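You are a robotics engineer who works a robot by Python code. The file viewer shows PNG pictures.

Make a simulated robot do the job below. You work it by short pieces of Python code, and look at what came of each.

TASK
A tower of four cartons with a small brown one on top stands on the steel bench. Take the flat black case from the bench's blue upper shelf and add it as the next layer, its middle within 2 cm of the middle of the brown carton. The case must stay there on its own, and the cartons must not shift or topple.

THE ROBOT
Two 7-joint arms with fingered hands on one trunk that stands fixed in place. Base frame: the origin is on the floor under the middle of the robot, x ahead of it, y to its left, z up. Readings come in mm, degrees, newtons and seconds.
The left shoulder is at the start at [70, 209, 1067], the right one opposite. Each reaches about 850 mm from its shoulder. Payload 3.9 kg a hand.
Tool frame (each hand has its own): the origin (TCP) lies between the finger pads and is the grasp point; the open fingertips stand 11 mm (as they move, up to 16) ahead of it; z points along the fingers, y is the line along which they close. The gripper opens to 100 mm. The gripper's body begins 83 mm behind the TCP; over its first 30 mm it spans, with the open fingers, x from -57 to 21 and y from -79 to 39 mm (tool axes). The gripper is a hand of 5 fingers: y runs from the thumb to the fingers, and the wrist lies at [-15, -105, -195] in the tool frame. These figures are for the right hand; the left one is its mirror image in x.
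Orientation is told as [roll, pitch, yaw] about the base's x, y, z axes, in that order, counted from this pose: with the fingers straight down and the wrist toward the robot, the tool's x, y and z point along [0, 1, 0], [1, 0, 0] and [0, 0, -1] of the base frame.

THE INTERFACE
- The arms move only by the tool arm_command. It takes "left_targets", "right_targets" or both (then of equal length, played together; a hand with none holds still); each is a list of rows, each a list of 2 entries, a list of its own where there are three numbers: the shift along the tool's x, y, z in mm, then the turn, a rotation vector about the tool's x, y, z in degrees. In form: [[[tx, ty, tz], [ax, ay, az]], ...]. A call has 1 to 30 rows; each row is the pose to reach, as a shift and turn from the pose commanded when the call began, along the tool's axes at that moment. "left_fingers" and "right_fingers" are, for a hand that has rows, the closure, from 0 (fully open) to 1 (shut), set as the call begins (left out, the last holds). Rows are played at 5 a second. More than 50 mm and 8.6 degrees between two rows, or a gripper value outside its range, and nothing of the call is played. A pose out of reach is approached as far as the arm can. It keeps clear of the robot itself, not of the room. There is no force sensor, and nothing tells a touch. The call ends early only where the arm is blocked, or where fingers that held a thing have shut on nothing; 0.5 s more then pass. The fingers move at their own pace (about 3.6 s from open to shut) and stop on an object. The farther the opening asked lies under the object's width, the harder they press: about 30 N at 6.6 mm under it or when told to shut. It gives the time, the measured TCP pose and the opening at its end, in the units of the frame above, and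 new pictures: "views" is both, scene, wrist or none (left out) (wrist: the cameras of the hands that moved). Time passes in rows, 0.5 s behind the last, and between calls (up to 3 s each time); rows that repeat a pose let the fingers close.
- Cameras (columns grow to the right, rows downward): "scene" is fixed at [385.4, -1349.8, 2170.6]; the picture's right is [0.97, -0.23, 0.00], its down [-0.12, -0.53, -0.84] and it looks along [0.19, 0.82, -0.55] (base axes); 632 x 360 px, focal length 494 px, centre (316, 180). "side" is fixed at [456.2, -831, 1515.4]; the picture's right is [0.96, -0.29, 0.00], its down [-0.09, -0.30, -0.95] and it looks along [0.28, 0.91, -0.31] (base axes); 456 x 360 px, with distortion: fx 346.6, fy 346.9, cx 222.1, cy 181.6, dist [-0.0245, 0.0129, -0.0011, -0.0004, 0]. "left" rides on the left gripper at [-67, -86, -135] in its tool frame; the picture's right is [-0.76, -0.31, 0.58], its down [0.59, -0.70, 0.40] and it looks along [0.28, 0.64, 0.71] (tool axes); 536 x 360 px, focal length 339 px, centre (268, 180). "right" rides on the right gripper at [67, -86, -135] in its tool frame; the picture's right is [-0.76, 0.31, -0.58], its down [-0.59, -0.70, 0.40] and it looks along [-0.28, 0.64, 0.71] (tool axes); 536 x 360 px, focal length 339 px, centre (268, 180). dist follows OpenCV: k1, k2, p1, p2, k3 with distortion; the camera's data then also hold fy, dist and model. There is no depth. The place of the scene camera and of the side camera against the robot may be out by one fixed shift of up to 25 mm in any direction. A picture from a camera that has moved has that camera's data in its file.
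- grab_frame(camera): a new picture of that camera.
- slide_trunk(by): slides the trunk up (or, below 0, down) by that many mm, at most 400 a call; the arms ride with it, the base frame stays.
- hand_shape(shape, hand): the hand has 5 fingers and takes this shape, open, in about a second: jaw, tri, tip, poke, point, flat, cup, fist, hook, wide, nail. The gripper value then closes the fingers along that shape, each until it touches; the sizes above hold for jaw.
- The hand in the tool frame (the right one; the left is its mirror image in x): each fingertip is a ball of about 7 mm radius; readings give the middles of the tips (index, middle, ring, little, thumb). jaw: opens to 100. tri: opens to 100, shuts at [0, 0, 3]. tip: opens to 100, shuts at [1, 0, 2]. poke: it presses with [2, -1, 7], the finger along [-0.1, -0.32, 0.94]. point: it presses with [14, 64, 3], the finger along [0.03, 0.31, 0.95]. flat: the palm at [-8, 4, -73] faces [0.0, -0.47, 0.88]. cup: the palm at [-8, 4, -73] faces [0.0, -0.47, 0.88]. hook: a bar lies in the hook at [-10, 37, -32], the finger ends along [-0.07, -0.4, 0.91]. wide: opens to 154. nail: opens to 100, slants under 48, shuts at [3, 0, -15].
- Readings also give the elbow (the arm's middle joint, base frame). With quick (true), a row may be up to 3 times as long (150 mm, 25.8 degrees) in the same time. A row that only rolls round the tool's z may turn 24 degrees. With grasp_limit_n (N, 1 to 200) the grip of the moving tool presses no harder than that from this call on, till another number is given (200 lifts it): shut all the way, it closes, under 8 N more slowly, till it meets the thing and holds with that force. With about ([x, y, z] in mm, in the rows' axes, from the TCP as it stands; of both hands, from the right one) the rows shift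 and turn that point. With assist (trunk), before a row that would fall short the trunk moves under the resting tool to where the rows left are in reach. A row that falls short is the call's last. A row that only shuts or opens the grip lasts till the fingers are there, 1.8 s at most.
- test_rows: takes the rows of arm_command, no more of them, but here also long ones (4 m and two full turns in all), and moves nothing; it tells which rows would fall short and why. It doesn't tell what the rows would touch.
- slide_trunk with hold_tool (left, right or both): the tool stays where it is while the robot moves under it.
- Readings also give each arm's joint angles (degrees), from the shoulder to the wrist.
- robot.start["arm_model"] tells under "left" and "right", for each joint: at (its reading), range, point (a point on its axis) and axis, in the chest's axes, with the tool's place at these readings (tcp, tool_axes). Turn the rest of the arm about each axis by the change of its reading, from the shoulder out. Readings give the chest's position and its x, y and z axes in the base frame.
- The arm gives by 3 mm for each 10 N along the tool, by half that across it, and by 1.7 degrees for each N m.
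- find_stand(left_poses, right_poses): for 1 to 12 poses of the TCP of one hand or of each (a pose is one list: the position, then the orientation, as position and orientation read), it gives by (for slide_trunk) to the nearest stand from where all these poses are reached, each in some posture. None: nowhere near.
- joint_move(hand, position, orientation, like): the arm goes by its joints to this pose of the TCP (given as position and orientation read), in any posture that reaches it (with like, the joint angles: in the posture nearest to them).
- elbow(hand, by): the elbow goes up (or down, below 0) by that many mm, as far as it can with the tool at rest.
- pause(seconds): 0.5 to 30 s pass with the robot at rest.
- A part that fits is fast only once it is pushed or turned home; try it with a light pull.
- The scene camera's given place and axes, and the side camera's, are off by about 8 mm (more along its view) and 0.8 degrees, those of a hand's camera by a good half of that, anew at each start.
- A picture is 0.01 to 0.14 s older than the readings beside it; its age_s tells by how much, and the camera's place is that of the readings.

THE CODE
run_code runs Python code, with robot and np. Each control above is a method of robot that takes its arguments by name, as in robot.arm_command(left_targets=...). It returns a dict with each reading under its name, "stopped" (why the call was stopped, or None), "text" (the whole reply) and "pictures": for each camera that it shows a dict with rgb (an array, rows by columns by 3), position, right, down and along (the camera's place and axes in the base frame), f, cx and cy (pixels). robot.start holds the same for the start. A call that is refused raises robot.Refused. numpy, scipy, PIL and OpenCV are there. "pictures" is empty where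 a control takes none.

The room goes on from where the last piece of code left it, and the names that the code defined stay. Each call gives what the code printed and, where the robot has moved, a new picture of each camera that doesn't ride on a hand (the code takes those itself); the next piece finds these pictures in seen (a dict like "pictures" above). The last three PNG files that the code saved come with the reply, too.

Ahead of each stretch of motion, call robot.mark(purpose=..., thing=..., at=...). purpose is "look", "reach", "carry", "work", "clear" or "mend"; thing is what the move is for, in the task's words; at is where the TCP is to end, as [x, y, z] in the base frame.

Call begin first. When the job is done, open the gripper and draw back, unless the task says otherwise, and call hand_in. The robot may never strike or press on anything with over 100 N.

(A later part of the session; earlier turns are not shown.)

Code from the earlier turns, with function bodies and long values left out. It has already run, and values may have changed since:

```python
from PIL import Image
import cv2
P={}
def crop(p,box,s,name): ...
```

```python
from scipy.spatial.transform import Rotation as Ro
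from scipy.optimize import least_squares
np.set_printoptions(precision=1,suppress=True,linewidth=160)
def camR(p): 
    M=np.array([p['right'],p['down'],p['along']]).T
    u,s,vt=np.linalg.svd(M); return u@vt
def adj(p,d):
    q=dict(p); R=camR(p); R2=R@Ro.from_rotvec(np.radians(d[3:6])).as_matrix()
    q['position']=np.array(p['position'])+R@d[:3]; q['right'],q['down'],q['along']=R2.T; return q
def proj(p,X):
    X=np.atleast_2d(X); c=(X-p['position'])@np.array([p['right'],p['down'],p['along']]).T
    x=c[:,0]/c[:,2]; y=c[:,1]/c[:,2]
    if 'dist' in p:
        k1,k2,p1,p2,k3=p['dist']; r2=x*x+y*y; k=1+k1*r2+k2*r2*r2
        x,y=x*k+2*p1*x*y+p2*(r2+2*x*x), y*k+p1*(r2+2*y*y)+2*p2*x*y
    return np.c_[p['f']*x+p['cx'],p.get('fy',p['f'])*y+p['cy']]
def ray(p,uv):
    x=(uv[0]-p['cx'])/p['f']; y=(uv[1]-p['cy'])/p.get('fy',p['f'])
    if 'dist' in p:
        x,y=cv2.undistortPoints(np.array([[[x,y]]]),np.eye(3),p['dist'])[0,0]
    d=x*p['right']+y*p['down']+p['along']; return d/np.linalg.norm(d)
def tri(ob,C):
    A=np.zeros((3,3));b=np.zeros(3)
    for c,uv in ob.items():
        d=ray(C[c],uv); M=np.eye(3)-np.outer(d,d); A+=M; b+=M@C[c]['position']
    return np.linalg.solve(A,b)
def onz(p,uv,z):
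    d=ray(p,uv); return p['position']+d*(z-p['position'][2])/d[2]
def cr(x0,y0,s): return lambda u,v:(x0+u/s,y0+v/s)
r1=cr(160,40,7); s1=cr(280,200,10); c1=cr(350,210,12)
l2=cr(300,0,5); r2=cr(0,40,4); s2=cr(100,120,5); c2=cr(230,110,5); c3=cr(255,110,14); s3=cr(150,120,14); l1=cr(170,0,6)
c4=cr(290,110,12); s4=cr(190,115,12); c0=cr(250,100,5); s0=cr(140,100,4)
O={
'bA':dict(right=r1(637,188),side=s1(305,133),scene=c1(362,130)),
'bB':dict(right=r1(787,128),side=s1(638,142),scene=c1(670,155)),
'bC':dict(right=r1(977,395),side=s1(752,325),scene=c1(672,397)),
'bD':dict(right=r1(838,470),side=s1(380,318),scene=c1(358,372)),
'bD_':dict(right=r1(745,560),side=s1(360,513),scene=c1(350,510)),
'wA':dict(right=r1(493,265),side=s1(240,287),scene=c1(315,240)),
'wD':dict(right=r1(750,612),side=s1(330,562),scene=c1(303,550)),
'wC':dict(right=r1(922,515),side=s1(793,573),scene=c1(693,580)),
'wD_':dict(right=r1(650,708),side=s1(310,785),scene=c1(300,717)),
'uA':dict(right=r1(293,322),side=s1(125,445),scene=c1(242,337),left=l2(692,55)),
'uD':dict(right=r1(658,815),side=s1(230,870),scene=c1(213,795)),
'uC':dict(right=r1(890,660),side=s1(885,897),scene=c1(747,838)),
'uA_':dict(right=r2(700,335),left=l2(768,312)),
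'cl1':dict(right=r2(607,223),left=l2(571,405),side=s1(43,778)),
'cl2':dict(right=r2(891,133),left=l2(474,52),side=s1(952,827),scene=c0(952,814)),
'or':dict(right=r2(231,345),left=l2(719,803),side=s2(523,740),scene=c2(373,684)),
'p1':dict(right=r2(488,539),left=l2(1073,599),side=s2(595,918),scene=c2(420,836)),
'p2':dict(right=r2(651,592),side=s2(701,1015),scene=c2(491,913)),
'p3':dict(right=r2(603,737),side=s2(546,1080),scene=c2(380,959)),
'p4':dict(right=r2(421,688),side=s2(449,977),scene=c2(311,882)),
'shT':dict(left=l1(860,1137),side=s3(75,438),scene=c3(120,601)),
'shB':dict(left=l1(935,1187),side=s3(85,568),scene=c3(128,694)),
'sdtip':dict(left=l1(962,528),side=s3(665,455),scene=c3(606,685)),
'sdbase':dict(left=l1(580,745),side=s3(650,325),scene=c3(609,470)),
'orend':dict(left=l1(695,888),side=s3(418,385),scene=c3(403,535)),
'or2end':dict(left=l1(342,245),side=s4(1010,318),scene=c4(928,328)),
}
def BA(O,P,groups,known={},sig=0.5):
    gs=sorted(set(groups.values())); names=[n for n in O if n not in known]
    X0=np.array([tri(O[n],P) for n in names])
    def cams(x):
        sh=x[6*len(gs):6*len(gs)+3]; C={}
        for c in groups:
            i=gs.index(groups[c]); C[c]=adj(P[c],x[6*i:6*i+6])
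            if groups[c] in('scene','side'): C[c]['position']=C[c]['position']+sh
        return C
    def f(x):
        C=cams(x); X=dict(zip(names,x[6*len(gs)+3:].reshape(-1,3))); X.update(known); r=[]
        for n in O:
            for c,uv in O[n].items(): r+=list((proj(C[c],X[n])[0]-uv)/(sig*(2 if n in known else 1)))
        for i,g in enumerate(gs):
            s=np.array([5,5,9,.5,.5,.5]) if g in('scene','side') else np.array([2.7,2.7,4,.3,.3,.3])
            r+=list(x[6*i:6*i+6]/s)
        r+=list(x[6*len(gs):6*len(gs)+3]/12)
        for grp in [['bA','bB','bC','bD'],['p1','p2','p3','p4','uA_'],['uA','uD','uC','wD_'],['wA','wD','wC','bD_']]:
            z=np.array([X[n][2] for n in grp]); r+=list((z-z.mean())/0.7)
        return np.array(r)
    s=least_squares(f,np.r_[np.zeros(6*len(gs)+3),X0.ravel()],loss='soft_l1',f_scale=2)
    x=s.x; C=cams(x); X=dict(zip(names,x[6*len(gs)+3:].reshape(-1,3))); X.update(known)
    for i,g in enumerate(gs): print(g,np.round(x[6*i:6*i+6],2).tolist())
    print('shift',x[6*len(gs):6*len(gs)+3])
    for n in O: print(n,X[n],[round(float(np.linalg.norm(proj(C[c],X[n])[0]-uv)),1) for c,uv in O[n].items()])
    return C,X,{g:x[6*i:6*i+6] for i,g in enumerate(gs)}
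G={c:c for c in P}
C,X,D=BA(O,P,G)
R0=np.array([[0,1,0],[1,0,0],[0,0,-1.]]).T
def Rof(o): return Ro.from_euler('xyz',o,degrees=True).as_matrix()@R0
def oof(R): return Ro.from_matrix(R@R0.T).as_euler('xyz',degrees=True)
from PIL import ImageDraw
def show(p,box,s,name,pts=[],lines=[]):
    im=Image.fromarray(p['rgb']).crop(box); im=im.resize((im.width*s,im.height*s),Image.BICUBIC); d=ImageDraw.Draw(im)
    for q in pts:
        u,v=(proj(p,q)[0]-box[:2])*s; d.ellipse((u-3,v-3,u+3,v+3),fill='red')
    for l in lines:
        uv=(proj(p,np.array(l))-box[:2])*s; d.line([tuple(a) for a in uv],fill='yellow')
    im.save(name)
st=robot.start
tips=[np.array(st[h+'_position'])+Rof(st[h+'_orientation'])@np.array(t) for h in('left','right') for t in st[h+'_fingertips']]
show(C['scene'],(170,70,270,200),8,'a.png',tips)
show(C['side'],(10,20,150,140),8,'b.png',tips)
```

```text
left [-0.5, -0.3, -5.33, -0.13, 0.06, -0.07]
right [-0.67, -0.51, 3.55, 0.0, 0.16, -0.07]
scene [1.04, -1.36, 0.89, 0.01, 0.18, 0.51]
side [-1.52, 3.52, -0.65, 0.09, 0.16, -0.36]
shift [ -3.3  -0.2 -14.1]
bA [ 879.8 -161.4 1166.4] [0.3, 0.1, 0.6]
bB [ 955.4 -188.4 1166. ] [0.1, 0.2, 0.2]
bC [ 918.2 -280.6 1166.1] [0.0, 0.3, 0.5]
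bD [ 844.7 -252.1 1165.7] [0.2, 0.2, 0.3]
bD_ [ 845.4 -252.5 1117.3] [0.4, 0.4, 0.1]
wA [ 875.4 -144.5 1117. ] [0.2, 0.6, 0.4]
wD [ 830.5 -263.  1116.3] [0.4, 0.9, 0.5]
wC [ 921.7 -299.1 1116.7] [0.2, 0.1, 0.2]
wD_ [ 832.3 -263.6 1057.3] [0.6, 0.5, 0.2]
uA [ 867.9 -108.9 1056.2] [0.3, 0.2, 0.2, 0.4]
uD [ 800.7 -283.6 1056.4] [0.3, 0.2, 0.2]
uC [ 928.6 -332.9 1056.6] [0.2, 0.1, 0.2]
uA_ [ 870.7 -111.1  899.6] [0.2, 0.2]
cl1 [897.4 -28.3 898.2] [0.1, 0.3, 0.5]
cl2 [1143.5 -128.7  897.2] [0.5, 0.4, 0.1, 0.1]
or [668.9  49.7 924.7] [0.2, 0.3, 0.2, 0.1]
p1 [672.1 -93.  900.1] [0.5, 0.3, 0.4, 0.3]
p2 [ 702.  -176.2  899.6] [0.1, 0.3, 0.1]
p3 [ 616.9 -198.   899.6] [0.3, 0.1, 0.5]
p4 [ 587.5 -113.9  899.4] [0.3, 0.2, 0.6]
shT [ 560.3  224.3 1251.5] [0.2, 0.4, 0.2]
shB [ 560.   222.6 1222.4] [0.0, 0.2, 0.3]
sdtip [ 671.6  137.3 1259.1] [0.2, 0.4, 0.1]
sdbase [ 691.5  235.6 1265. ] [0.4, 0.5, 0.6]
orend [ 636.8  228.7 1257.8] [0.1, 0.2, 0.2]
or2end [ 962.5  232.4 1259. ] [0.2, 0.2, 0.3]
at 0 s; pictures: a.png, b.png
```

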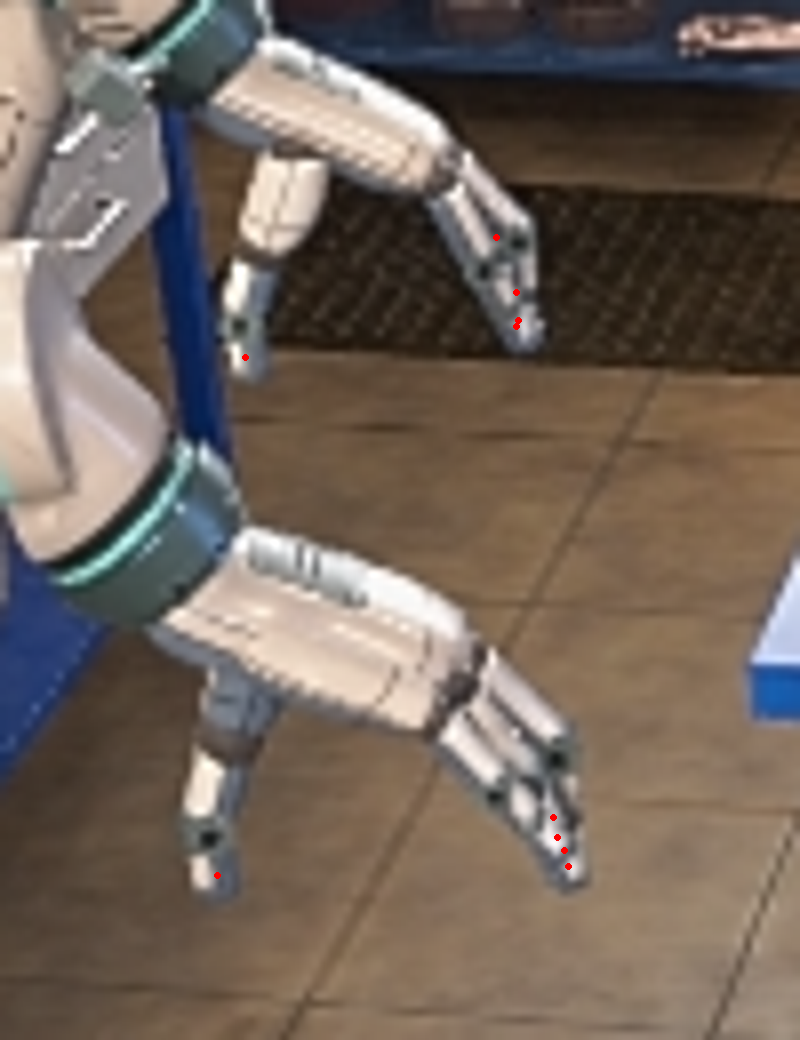

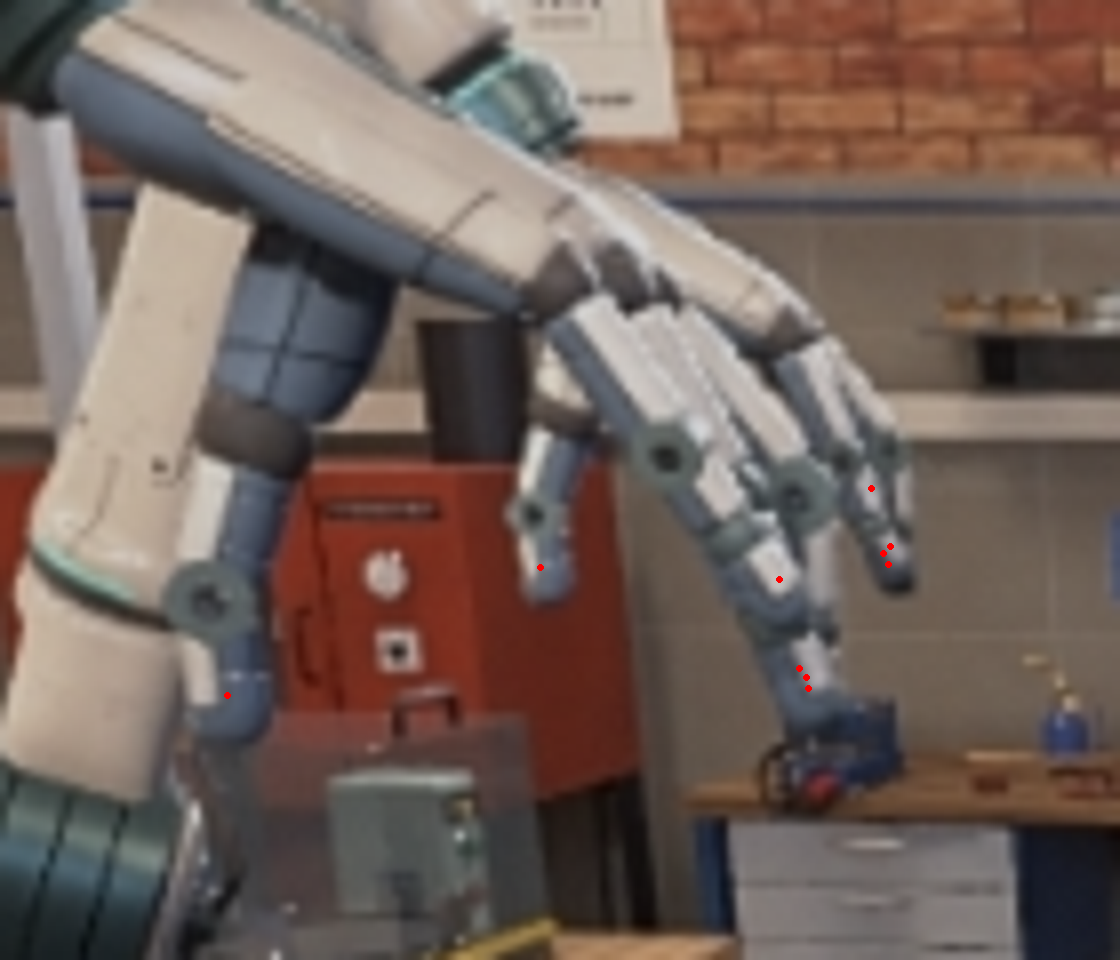

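```python
from scipy.spatial import ConvexHull
sil={'left':[l1(*a) for a in [(195,410),(340,280),(530,130),(635,50),(740,190),(788,320),(785,365),(560,535),(310,700),(270,695),(210,645),(198,520)]],
'scene':[c4(*a) for a in [(330,225),(350,195),(500,188),(660,183),(705,280),(735,450),(730,520),(690,550),(450,550),(380,548),(350,500),(338,350)]],
'side':[s4(*a) for a in [(328,240),(360,180),(520,175),(700,180),(770,240),(838,320),(838,400),(800,440),(560,442),(410,443),(380,400),(350,320)]]}
n=200;i=np.arange(n)+.5;ph=np.arccos(1-2*i/n);th=np.pi*(1+5**.5)*i;SP=np.c_[np.cos(th)*np.sin(ph),np.sin(th)*np.sin(ph),np.cos(ph)]
SG=np.array([[a,b,c] for a in(-1,1) for b in(-1,1) for c in(-1,1)])
def rbox(c,R,dims,r):
    pts=(SG*(np.array(dims)/2-r))[:,None,:]+r*SP[None]; return c+pts.reshape(-1,3)@R.T
def Rz(a): return Ro.from_euler('z',a,degrees=True).as_matrix()
def silres(p,pts,uv):
    h=ConvexHull(proj(p,pts)); return (np.array(uv)@h.equations[:,:2].T+h.equations[:,2]).max(1)
def mk(x): return rbox(np.array([x[0],x[1],1251+x[5]/2]),Rz(x[2]),x[3:6],x[6])
s=least_squares(lambda x:np.concatenate([silres(C[c],mk(x),sil[c]) for c in sil]),[820,240,-15,100,160,45,10],diff_step=1e-3)
print(s.x,np.abs(s.fun).max()); case=s.x
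def outl(p,pts):
    h=ConvexHull(proj(p,pts)); return pts[np.r_[h.vertices,h.vertices[0]]]
show(C['left'],(170,0,370,200),5,'a.png',lines=[outl(C['left'],mk(case))])
# top view
def top(p,z,x0,x1,y0,y1,s,name):
    xs=np.arange(x0,x1,1/s); ys=np.arange(y1,y0,-1/s); XX,YY=np.meshgrid(xs,ys)
    uv=proj(p,np.c_[XX.ravel(),YY.ravel(),np.full(XX.size,z)]).reshape(*XX.shape,2).astype(np.float32)-.5
    im=Image.fromarray(cv2.remap(p['rgb'],uv[...,0],uv[...,1],cv2.INTER_CUBIC)); d=ImageDraw.Draw(im)
    for x in range(x0,x1,50): d.line([((x-x0)*s,0),((x-x0)*s,8)],fill='yellow'); d.text(((x-x0)*s,8),str(x),fill='yellow')
    for y in range(y0,y1,50): d.line([(0,(y1-y)*s),(8,(y1-y)*s)],fill='yellow'); d.text((8,(y1-y)*s),str(y),fill='yellow')
    im.save(name)
top(C['scene'],1254,550,1150,50,500,2,'b.png'); top(C['left'],1254,550,1150,50,500,2,'c.png')
print('shelf back left',tri(dict(scene=c3(300,197),side=s3(310,228)),C), onz(C['scene'],c3(300,197),1251))
print('panel top left',tri(dict(scene=(286,14),side=(183,10)),C))
print('panel bottom left',tri(dict(scene=c2(305,435),side=s2(440,523)),C))
print('rail',tri(dict(scene=c2(70,925),side=s2(78,1010)),C),tri(dict(scene=c2(291,285),side=s2(423,350)),C))
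bc=np.mean([X[n] for n in['bA','bB','bC','bD']],0);print(bc)
```

```text
[824.8 215.9 -11.5 116.8 175.5  45.4  15.8] 0.9764648243711602
shelf back left [ 645.2  438.4 1253.7] [ 645.3  443.8 1251. ]
panel top left [ 702.   450.3 1683.1]
panel bottom left [691.6 423.7 895.1]
rail [ 415.4 -228.8 1013.6] [ 689.3  457.5 1031.6]
[ 899.5 -220.6 1166. ]
at 0 s; pictures: a.png, b.png, c.png
```

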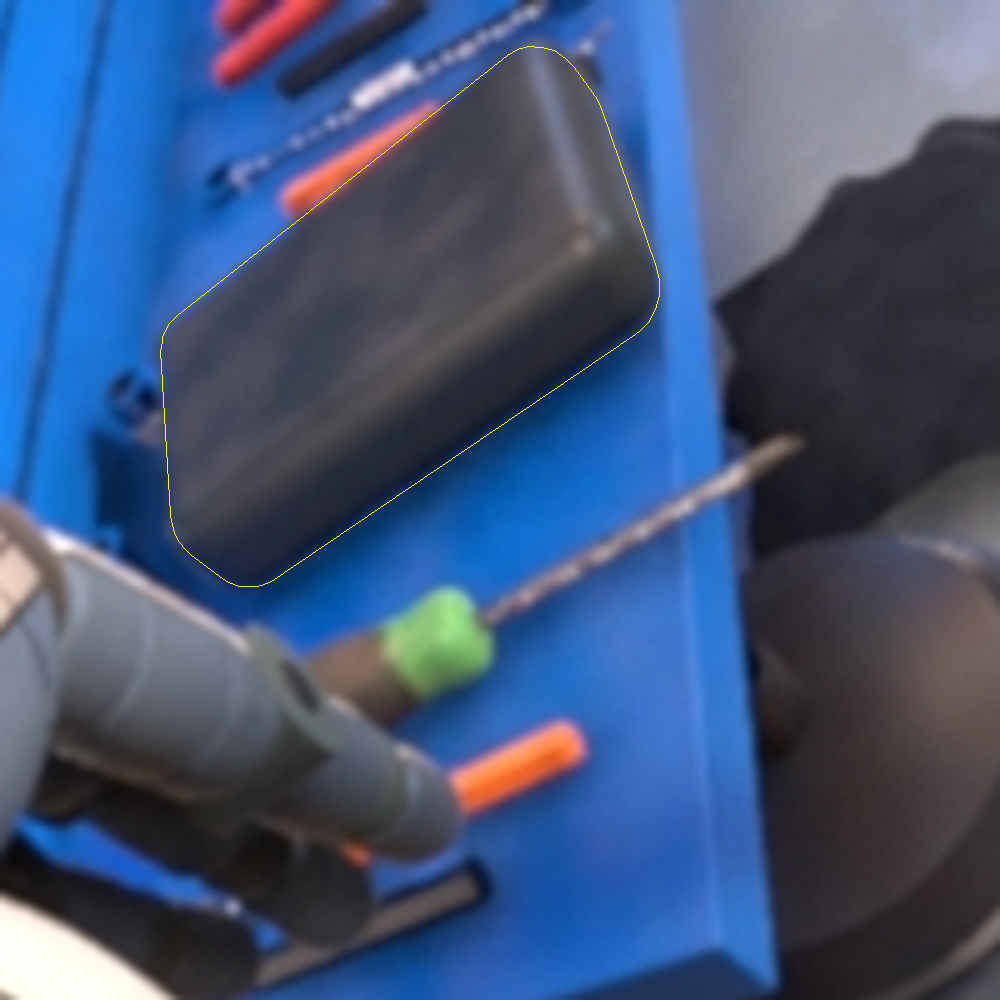

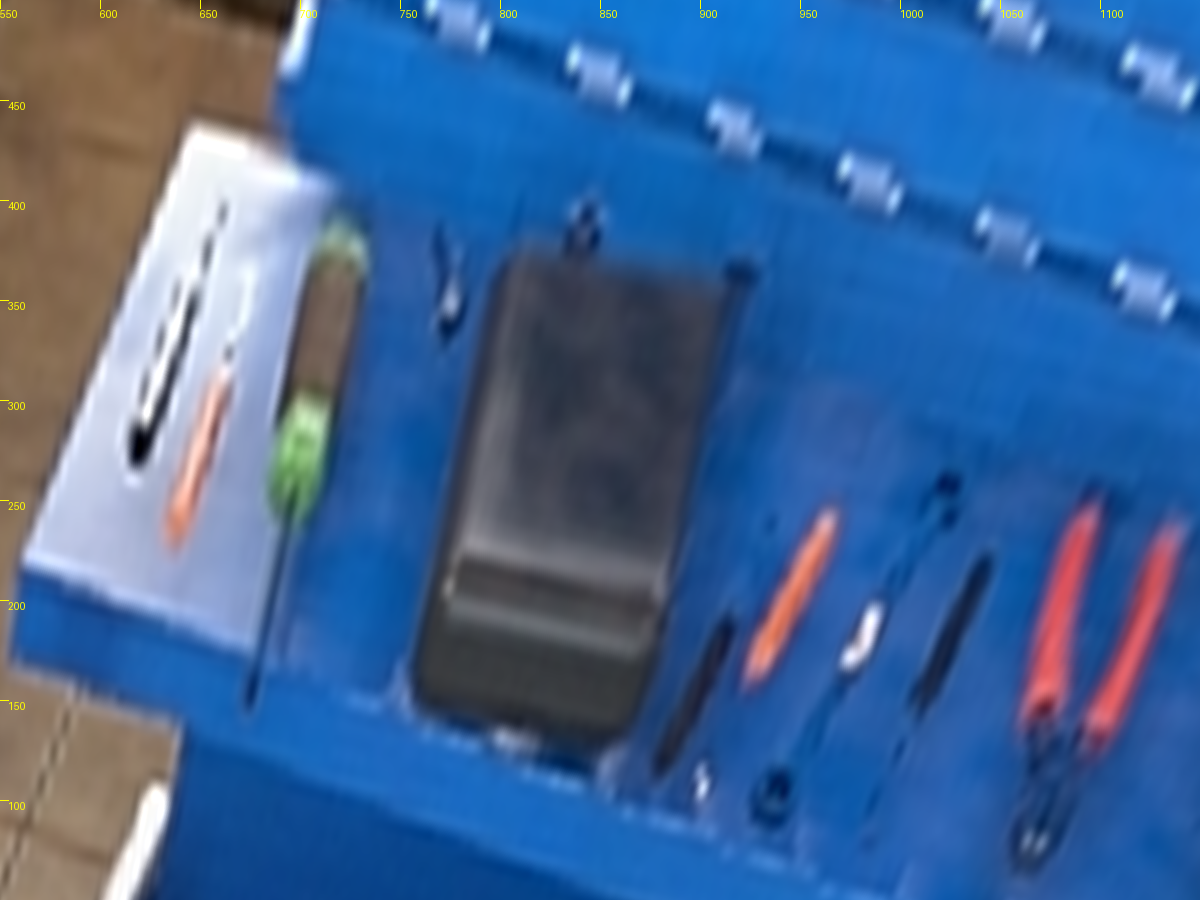

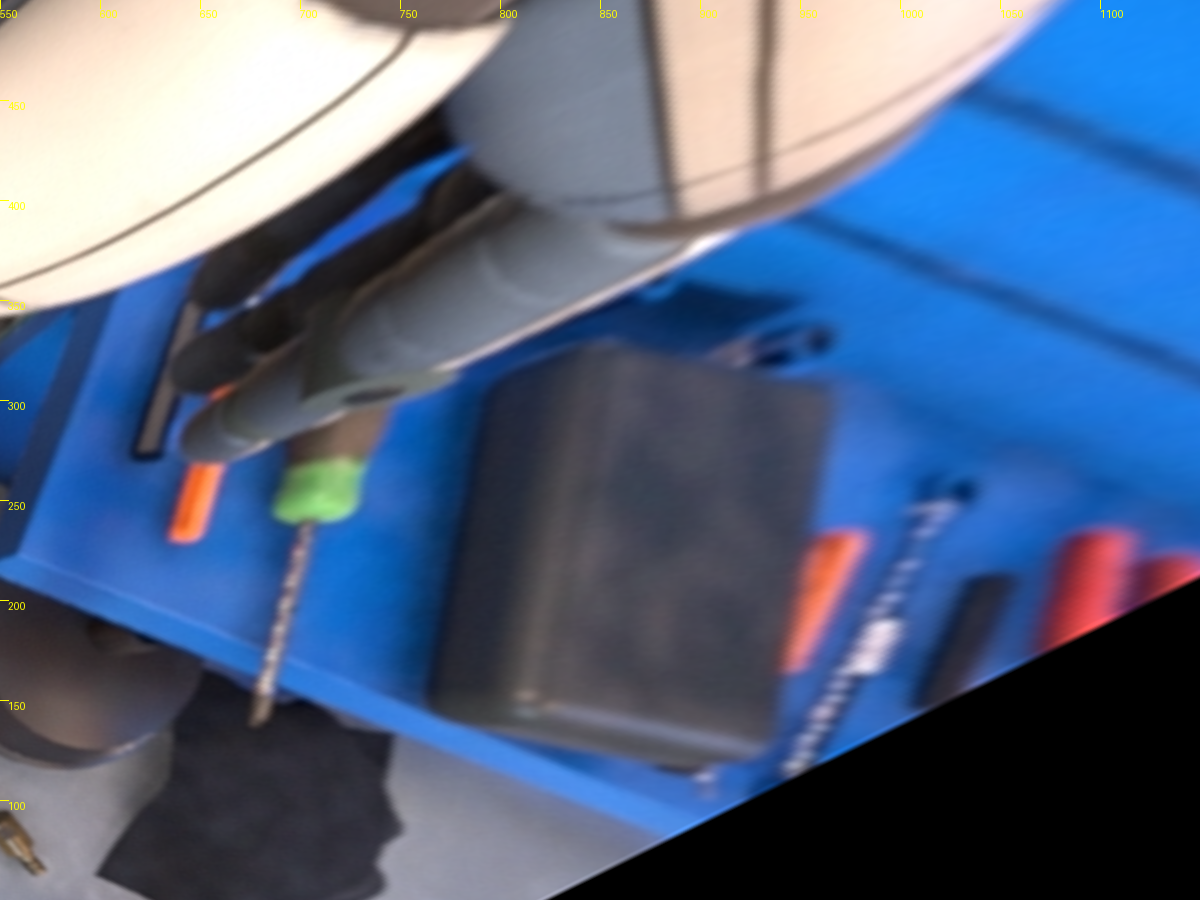

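```python
AM=robot.start['arm_model']
def fk(h,q,zc):
    m=AM[h]; R=np.eye(3); t=np.zeros(3); pts=[]
    for i in range(7):
        p=np.array(m['point'][i]); a=np.array(m['axis'][i]); a=a/np.linalg.norm(a)
        pts.append(R@p+t)
        Ri=Ro.from_rotvec(a*np.radians(q[i]-m['at'][i])).as_matrix()
        t=R@(p-Ri@p)+t; R=R@Ri
    o=np.array([0,0,zc])
    return R@np.array(m['tcp'])+t+o, R@np.array(m['tool_axes']).T, np.array(pts)+o
for q4 in [2,5,10,15,20,25,30,40]:
    q=list(AM['left']['at']);q[3]=q4;_,_,pts=fk('left',q,0);print(q4,np.linalg.norm(pts[5]-pts[1]).round(1))
def Rx(a): return Ro.from_euler('x',a,degrees=True).as_matrix()
def Ry(a): return Ro.from_euler('y',a,degrees=True).as_matrix()
def RL(psi,tau,rho): return Rz(psi)@Ry(-tau)@Rx(rho)@R0
W={'left':np.array([15,-105,-195.]),'right':np.array([-15,-105,-195.])}
cc=np.array([824.8,215.9,1274.])
for psi,tau,rho in [(-11.5,0,0),(-11.5,22,0),(-11.5,25,0),(-11.5,12,45),(-21,8,45),(-21,10,50),(-21,8,55),(-26,10,45),(-30,10,40),(-30,10,45),(-30,8,50),(-35,10,40)]:
    R=RL(psi,tau,rho); w=cc+R@W['left']; d=np.linalg.norm(w-[70,208.7,1199.5])
    r=robot.find_stand(left_poses=[list(cc)+list(oof(R))])
    print(psi,tau,rho,w,round(d,1),r['text'][:150])
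print('thing1',tri(dict(scene=c4(275,245),side=s4(270,280)),C),'thing3',tri(dict(scene=c4(690,178),left=l1(160,475)),C))
```

```text
2 626.0
5 627.0
10 627.8
15 627.5
20 625.9
25 623.2
30 619.2
40 607.9
-11.5 0 0 [ 724.9  251.5 1469. ] 709.5 by: None
-11.5 22 0 [ 660.8  264.6 1415.5] 631.5 by: None
-11.5 25 0 [ 653.8  266.  1406.4] 622.0 by: None
-11.5 12 45 [ 668.5  117.8 1397.4] 636.9 by: None
-21 8 45 [ 662.8  141.7 1406.4] 631.5 by: None
-21 10 50 [ 656.   131.  1390.5] 621.2 by: None
-21 8 55 [ 657.4  118.3 1382.3] 621.8 by: None
-26 10 45 [ 652.9  158.1 1402. ] 619.1 by: None
-30 10 40 [ 654.4  182.8 1412.4] 622.5 by: None
-30 10 45 [ 649.3  170.3 1402. ] 614.9 by: None
-30 8 50 [ 648.4  156.4 1394.9] 612.7 by: None
-35 10 40 [ 652.2  197.8 1412.4] 620.0 by: None
thing1 [ 773.2  339.2 1258.4] thing3 [ 906.1  314.8 1276.7]
at 0 s; pictures: scene, side
```

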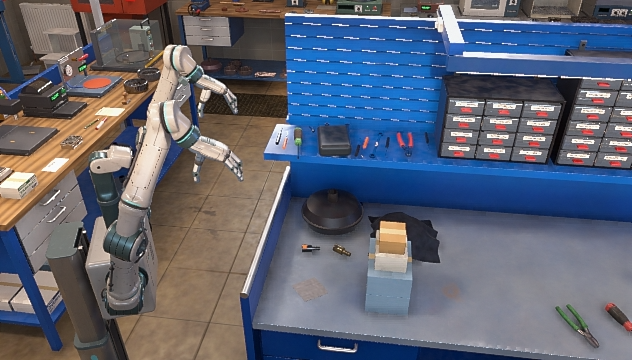

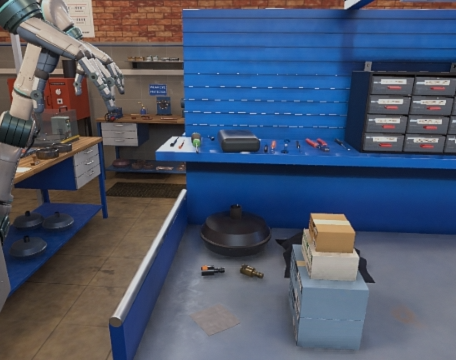

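```python
cmd={h:(np.array(st[h+'_position']),Rof(st[h+'_orientation'])) for h in('left','right')}
def rel(h,p,R,base=None):
    p0,Rr=base or cmd[h]
    return [list(map(float,Rr.T@(np.array(p)-p0))),list(map(float,np.degrees(Ro.from_matrix(Rr.T@R).as_rotvec())))]
dz=np.array([0,0,132.])
for psi,tau,rho in [(-11.5,25,0),(-11.5,30,0),(-11.5,35,0),(-11.5,40,0),(-21,10,50),(-26,10,45),(-30,10,45),(-30,12,50)]:
    R=RL(psi,tau,rho); w=cc+R@W['left']; d=np.linalg.norm(w-[70,208.7,1199.5])
    r=robot.test_rows(left_targets=[rel('left',cc-dz,R)])
    print(psi,tau,rho,round(d,1),r['text'][:500], robot.find_stand(left_poses=[list(cc)+list(oof(R))])['text'])
for p,psi in [((763,125,1274),45),((769,122,1274),35),((790,115,1274),30),((842,-199,1189),-21),((842,-220,1189),0)]:
    R=RL(psi,90,0); p=np.array(p,float); w=p+R@W['right']; d=np.linalg.norm(w-[70,-208.7,1199.5])
    r=robot.test_rows(right_targets=[rel('right',p-dz,R)])
    print(p,psi,round(d,1),r['text'][:500], robot.find_stand(right_poses=[list(p)+list(oof(R))])['text'])
print(r.keys())
```

```text
-11.5 25 0 622.0 every row is in reach
left fingertips at the last pose, as now bent (base frame): [[872.0, 198.0, 1165.0], [879.0, 214.0, 1162.0], [881.0, 231.0, 1166.0], [872.0, 248.0, 1184.0], [774.0, 225.0, 1115.0]] by: None
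-11.5 30 0 607.0 every row is in reach
left fingertips at the last pose, as now bent (base frame): [[870.0, 199.0, 1169.0], [877.0, 215.0, 1167.0], [879.0, 232.0, 1171.0], [869.0, 249.0, 1187.0], [777.0, 224.0, 1110.0]] by: None
-11.5 35 0 593.3 every row is in reach
left fingertips at the last pose, as now bent (base frame): [[867.0, 199.0, 1174.0], [875.0, 215.0, 1171.0], [877.0, 232.0, 1175.0], [865.0, 250.0, 1190.0], [780.0, 223.0, 1106.0]] by: None
-11.5 40 0 581.1 every row is in reach
left fingertips at the last pose, as now bent (base frame): [[864.0, 200.0, 1177.0], [872.0, 216.0, 1176.0], [873.0, 233.0, 1179.0], [860.0, 251.0, 1193.0], [783.0, 223.0, 1102.0]] by: 100.0
-21 10 50 621.2 every row is in reach
left fingertips at the last pose, as now bent (base frame): [[874.0, 191.0, 1147.0], [879.0, 204.0, 1158.0], [881.0, 212.0, 1173.0], [871.0, 209.0, 1197.0], [772.0, 237.0, 1130.0]] by: None
-26 10 45 619.1 every row is in reach
left fingertips at the last pose, as now bent (base frame): [[872.0, 186.0, 1147.0], [879.0, 200.0, 1157.0], [881.0, 209.0, 1172.0], [872.0, 208.0, 1196.0], [774.0, 241.0, 1130.0]] by: None
-30 10 45 614.9 every row is in reach
left fingertips at the last pose, as now bent (base frame): [[870.0, 183.0, 1147.0], [878.0, 196.0, 1157.0], [881.0, 205.0, 1172.0], [871.0, 205.0, 1196.0], [776.0, 245.0, 1130.0]] by: None
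-30 12 50 603.0 every row is in reach
left fingertips at the last pose, as now bent (base frame): [[870.0, 184.0, 1149.0], [877.0, 196.0, 1160.0], [879.0, 204.0, 1175.0], [867.0, 203.0, 1199.0], [777.0, 245.0, 1128.0]] by: None
solution.py:74: UserWarning: Gimbal lock detected. Setting third angle to zero since it is not possible to uniquely determine all angles.
[ 763.  125. 1274.] 45 596.0 every row is in reach
right fingertips at the last pose, as now bent (base frame): [[758.0, 129.0, 1198.0], [773.0, 120.0, 1200.0], [782.0, 105.0, 1200.0], [778.0, 80.0, 1196.0], [765.0, 127.0, 1085.0]] by: 100.0
[ 769.  122. 1274.] 35 586.3 right hand would fall short: row 1 (row 1: joint 3, 5 at its end (1 is at the shoulder); short by 121.0 mm and 20.0 degrees; another posture of the arm reaches the last pose; with assist the robot looks for a place from which the rows are in reach)
right fingertips at the last pose, as now bent (base frame): [[765.0, 127.0, 1198.0], [778.0, 115.0, 1200.0], [784.0, 99.0, 1200.0], [776.0, 75.0, 1196.0], [771.0, 124.0, 1085.0]] by: 100.0
[ 790.  115. 1274.] 30 598.7 right hand would fall short: row 1 (row 1: joint 5 at its end (1 is at the shoulder); short by 151.0 mm and 24.0 degrees; another posture of the arm reaches the last pose; with assist the robot looks for a place from which the rows are in reach)
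right fingertips at the last pose, as now bent (base frame): [[786.0, 120.0, 1198.0], [798.0, 107.0, 1200.0], [803.0, 91.0, 1200.0], [793.0, 67.0, 1196.0], [792.0, 117.0, 1085.0]] by: None
[ 842. -199. 1189.] -21 599.5 every row is in reach
right fingertips at the last pose, as now bent (base frame): [[844.0, -193.0, 1112.0], [841.0, -211.0, 1114.0], [831.0, -225.0, 1114.0], [806.0, -231.0, 1110.0], [844.0, -200.0, 999.0]] by: 0.0
[ 842. -220. 1189.] 0 589.0 right hand would fall short: row 1 (row 1: joint 5 at its end (1 is at the shoulder); short by 173.0 mm and 27.0 degrees; another posture of the arm reaches the last pose; with assist the robot looks for a place from which the rows are in reach)
right fingertips at the last pose, as now bent (base frame): [[841.0, -214.0, 1112.0], [845.0, -231.0, 1114.0], [841.0, -248.0, 1114.0], [820.0, -263.0, 1110.0], [844.0, -220.0, 999.0]] by: 0.0
dict_keys(['stopped', 'text', 'right hand would fall short', 'right fingertips at the last pose, as now bent (base frame)', 'pictures'])
at 0 s; pictures: scene, side
```

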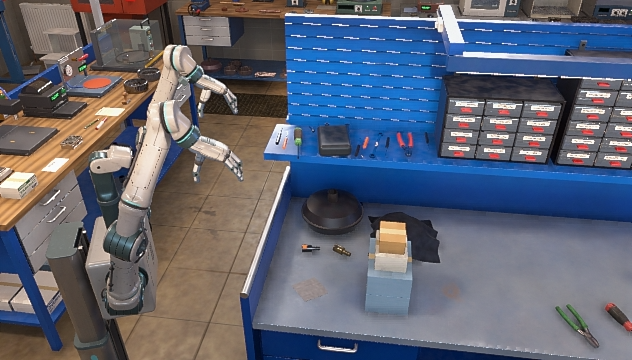

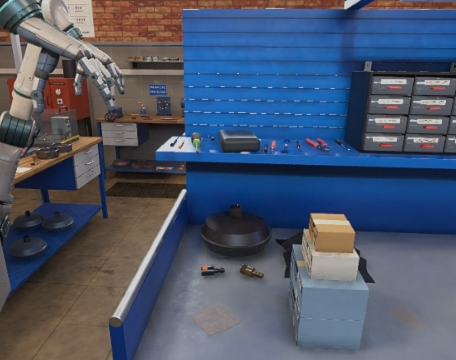

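```python
import warnings; warnings.filterwarnings('ignore')
def swivel(h,pts):
    s,e,w=pts[1],pts[3],pts[5]; a=(w-s)/np.linalg.norm(w-s)
    up=np.array([0,0,1.])-a*a[2]; up/=np.linalg.norm(up); out=np.cross(a,up)*(1 if h=='right' else -1)
    return np.degrees(np.arctan2((e-s)@out,(e-s)@up))
def ik(h,p,R,zc,q0,sw=None,bounded=True):
    rg=np.array(AM[h]['range'],float)
    if not bounded: rg[[4,6]]=[-720,720]
    rg[3,0]=11
    def f(q):
        pp,RR,pts=fk(h,q,zc); r=list(pp-p)+list(200*Ro.from_matrix(RR.T@R).as_rotvec())
        if sw is not None: r.append(((swivel(h,pts)-sw+180)%360-180)*.5)
        else: r+=list((q-q0)*0.02)
        return r
    s=least_squares(f,np.clip(q0,rg[:,0]+.1,rg[:,1]-.1),bounds=(rg[:,0],rg[:,1]),max_nfev=60); return s.x,np.linalg.norm(s.fun[:6]) if sw is None else np.linalg.norm(s.fun)
rng=np.random.default_rng(0)
def allik(h,p,R,zc,sw,n=10):
    rg=np.array(AM[h]['range']); out=[]
    for i in range(n):
        q,e=ik(h,p,R,zc,rng.uniform(rg[:,0],rg[:,1]),sw,False)
        q[[4,6]]=(q[[4,6]]+180)%360-180
        if e<.5 and not any(np.abs(q-o).max()<3 for o in out): out.append(q)
    return out
print('start swivel',[swivel(h,fk(h,st[h+'_joint angles'],1067.5)[2]) for h in('left','right')])
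for nm,p,R in [('pick',(763,125,1274),RL(48,90,0)),('mid',(810,-30,1290),RL(12,90,0)),('place',(842,-199,1189),RL(-21,90,0))]:
    for sw in (30,70,110,150):
        for q in sorted(allik('right',np.array(p,float),R,1199.5,sw),key=lambda q:q[5]): print(nm,sw,q,fk('right',q,1199.5)[2][3])
```

```text
start swivel [np.float64(85.10250264707781), np.float64(64.65720560398579)]
pick 30 [ 107.7   -4.8   33.1   44.2  149.1  -71.  -138.7] [ 349.8 -168.3 1262.7]
pick 30 [107.7  -4.8  33.1  44.2 -70.1  71.1   2. ] [ 349.8 -168.3 1262.6]
pick 70 [  95.3    5.1   70.    44.2  110.4  -55.8 -150. ] [ 359.2 -206.5 1215.9]
pick 70 [ 95.3   5.1  70.   44.2 -99.2  55.8   0.4] [ 359.2 -206.5 1215.9]
pick 110 [  79.3    5.3  108.3   44.2   64.2  -40.2 -149. ] [ 356.2 -207.4 1154.9]
pick 110 [  79.3    5.3  108.3   44.2 -136.6   40.2   10.3] [ 356.2 -207.4 1154.9]
pick 150 [  66.6   -4.2  145.2   44.2    4.3  -33.3 -127.1] [ 342.2 -170.6 1108.2]
pick 150 [ 66.6  -4.2 145.2  44.2 167.3  33.4  35.8] [ 342.2 -170.6 1108.2]
mid 30 [ 117.4    4.9   31.6   62.2 -178.2  -76.3 -174.5] [ 337.7 -218.1 1309.8]
mid 30 [117.4   4.9  31.6  62.3 -41.1  76.3 -37.4] [ 337.7 -218.1 1309.8]
mid 70 [100.2  19.   69.   62.2 151.6 -63.7 163. ] [ 348.8 -276.4 1239. ]
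mid 70 [100.2  19.   69.   62.2 -63.   63.8 -51.6] [ 348.8 -276.4 1239. ]
mid 110 [ 77.1  19.2 110.4  62.2 119.8 -44.4 143.7] [ 346.5 -277.  1146.7]
mid 110 [ 77.1  19.1 110.3  62.2 -83.3  44.5 -59.4] [ 346.5 -277.  1146.7]
mid 150 [ 60.    5.7 147.   62.2  80.3 -22.9 137.1] [ 332.2 -221.2 1077. ]
mid 150 [  60.     5.7  147.    62.2 -111.4   22.9  -54.5] [ 332.1 -221.1 1077. ]
place 30 [ 100.3    5.7   28.8   45.5 -156.1  -90.   171.8] [ 358.1 -223.1 1225.4]
place 30 [100.3   5.7  28.8  45.5 -29.3  90.  -61.4] [ 358.1 -223.1 1225.4]
place 70 [ 87.9  16.6  67.9  45.5 168.  -84.  155.6] [ 353.3 -264.7 1177.7]
place 70 [ 87.9  16.6  67.9  45.5 -60.4  84.  -72.9] [ 353.3 -264.7 1177.7]
place 110 [ 70.8  17.  109.5  45.5 129.5 -70.  141.3] [ 341.2 -266.1 1115.4]
place 110 [ 70.8  17.  109.5  45.5 -89.1  70.  -77.3] [ 341.2 -266.1 1115.4]
at 0 s; pictures: none, as the robot has not moved
```

```python
robot.mark(purpose='reach',thing='flat black case',at=[823,208,1276])
r=robot.slide_trunk(by=132,hold_tool='both'); print(r['text'])
r=robot.hand_shape(shape='wide',hand='left'); print(r['text'])
last=r
def grab(c):
    p=robot.grab_frame(camera=c)['pictures'][c]
    if c in('scene','side'): q=dict(C[c]); q['rgb']=p['rgb']
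    else: q=adj(p,D[c])
    q['raw']=p; return q
def tipsw(r,h): return np.array(r[h+'_position'])+np.array(r[h+'_fingertips'])@Rof(r[h+'_orientation']).T
show(grab('scene'),(160,40,280,140),9,'a.png',tipsw(r,'left'))
pl=grab('left'); show(pl,(0,0,536,360),2,'b.png',tipsw(r,'left'),[outl(pl,mk(case))])
```

```text
t: 2.4
left_position: [414.6, 211.5, 1436.7]
left_orientation: [0.0, -0.1, 0.1]
left_opening: 99.9
left_shape: jaw
left_fingertips: [[-5.9, 55.2, -0.2], [10.6, 57.0, 4.6], [27.9, 58.4, -0.5], [43.2, 53.6, -20.2], [-0.4, -57.9, 3.2]]
left_joint angles: [142.0, 48.6, 102.7, 86.5, 36.0, 151.6, 157.9]
left_elbow: [197.0, 406.8, 1369.0]
right_position: [386.4, -191.9, 1437.6]
right_orientation: [-0.1, 0.0, 0.0]
right_opening: 99.9
right_shape: jaw
right_fingertips: [[6.0, 55.3, 1.0], [-11.4, 57.0, 3.6], [-28.3, 57.0, -0.4], [-42.2, 53.5, -21.0], [0.5, -57.8, 3.2]]
right_joint angles: [168.6, 47.4, 70.6, 90.3, -16.9, -127.9, 86.7]
right_elbow: [119.6, -401.3, 1405.4]
trunk travel left (down, up): [-840.0, 0.0]
chest position: [1.1, 0.1, 1196.2]
chest axes: [[1.0, 0.0, 0.0001], [0.0, 1.0, 0.0], [-0.0001, 0.0, 1.0]]
t: 3.3
left_position: [414.9, 209.6, 1438.3]
left_orientation: [0.0, 0.0, 0.1]
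left_opening: 152.6
left_shape: wide
left_fingertips: [[-5.4, 82.6, -20.6], [11.0, 83.3, -15.3], [27.8, 81.8, -17.7], [47.1, 74.0, -39.4], [-0.4, -84.6, -12.8]]
left_joint angles: [142.1, 48.4, 102.6, 86.3, 36.0, 151.7, 157.8]
left_elbow: [197.9, 405.5, 1366.8]
right_position: [386.5, -192.3, 1438.4]
right_orientation: [-0.1, 0.0, 0.0]
right_opening: 99.9
right_shape: jaw
right_fingertips: [[6.0, 55.3, 1.0], [-11.4, 57.0, 3.6], [-28.3, 57.0, -0.4], [-42.2, 53.5, -21.0], [0.5, -57.8, 3.2]]
right_joint angles: [168.7, 47.3, 70.6, 90.1, -16.8, -128.0, 86.7]
right_elbow: [119.6, -401.3, 1405.4]
trunk travel left (down, up): [-840.0, 0.0]
chest position: [1.2, 0.1, 1196.1]
chest axes: [[1.0, 0.0, 0.0], [0.0, 1.0, 0.0], [0.0, 0.0, 1.0]]
at 3 s; pictures: scene, side, a.png, b.png
```

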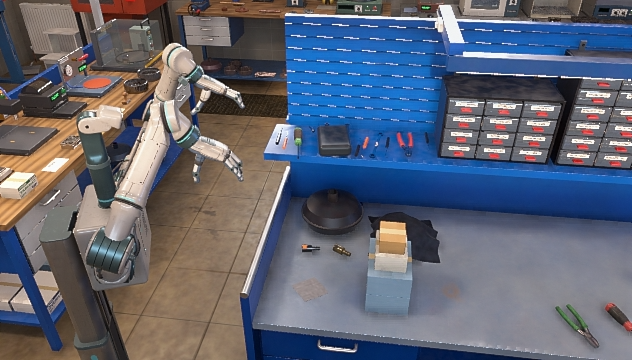

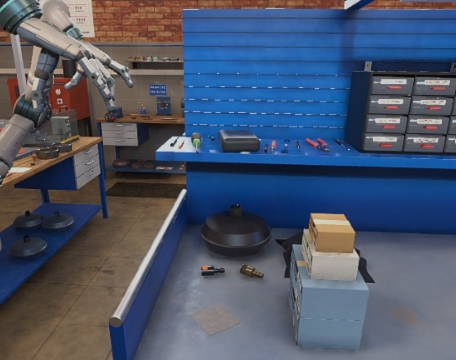

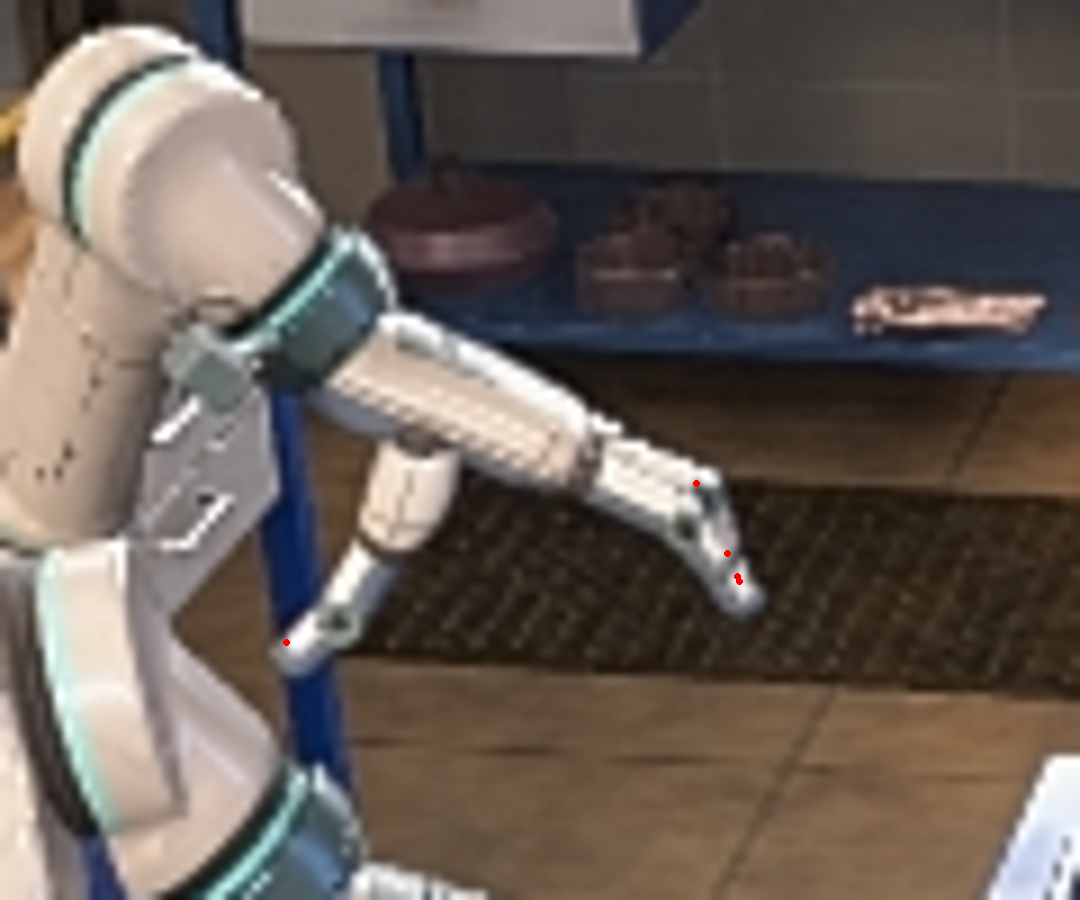

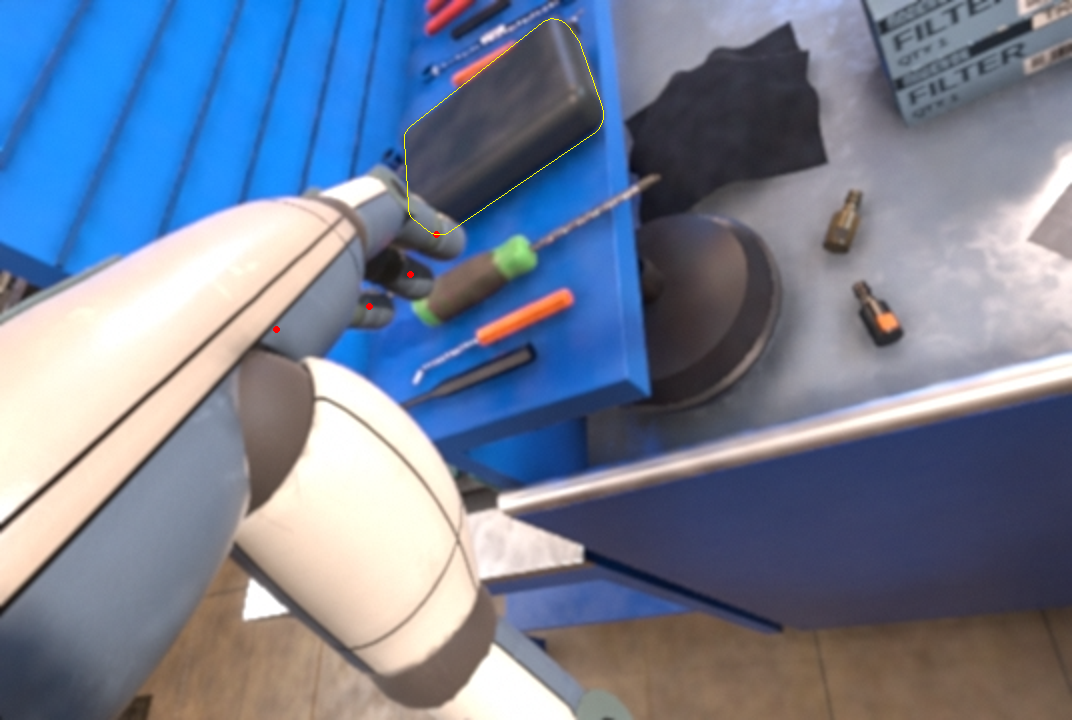

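```python
def plane(p,o,ex,ey,a0,a1,b0,b1,s):
    A,B=np.meshgrid(np.arange(a0,a1,1/s),np.arange(b0,b1,1/s))
    uv=proj(p,o+A.reshape(-1,1)*ex+B.reshape(-1,1)*ey).reshape(*A.shape,2).astype(np.float32)-.5
    im=Image.fromarray(cv2.remap(p['rgb'],uv[...,0],uv[...,1],cv2.INTER_CUBIC)); d=ImageDraw.Draw(im)
    for a in range(a0,a1,20):
        d.text(((a-a0)*s,0),str(a),fill='yellow')
        for b in range(b0,b1,20): u,v=(a-a0)*s,(b-b0)*s; d.ellipse((u-1,v-1,u+1,v+1),fill='yellow')
    for b in range(b0,b1,20): d.text((0,(b-b0)*s),str(b),fill='yellow')
    return np.array(im)
def hv(p,r,h,x):
    R=Rof(r[h+'_orientation']); return plane(p,np.array(r[h+'_position'])+R[:,0]*x,R[:,1],R[:,2],-120,120,-160,40,2.5)
S1={c:grab(c) for c in('scene','side','left')}
Image.fromarray(np.vstack([np.hstack([hv(C[c],st,'left',-9) for c in('scene','side','left')]),np.hstack([hv(S1[c],last,'left',-9) for c in('scene','side','left')])])).save('a.png')
Image.fromarray(np.hstack([hv(C['side'],st,'right',-11),hv(C['side'],st,'right',0)])).save('b.png')
```

```text
at 3 s; pictures: a.png, b.png
```

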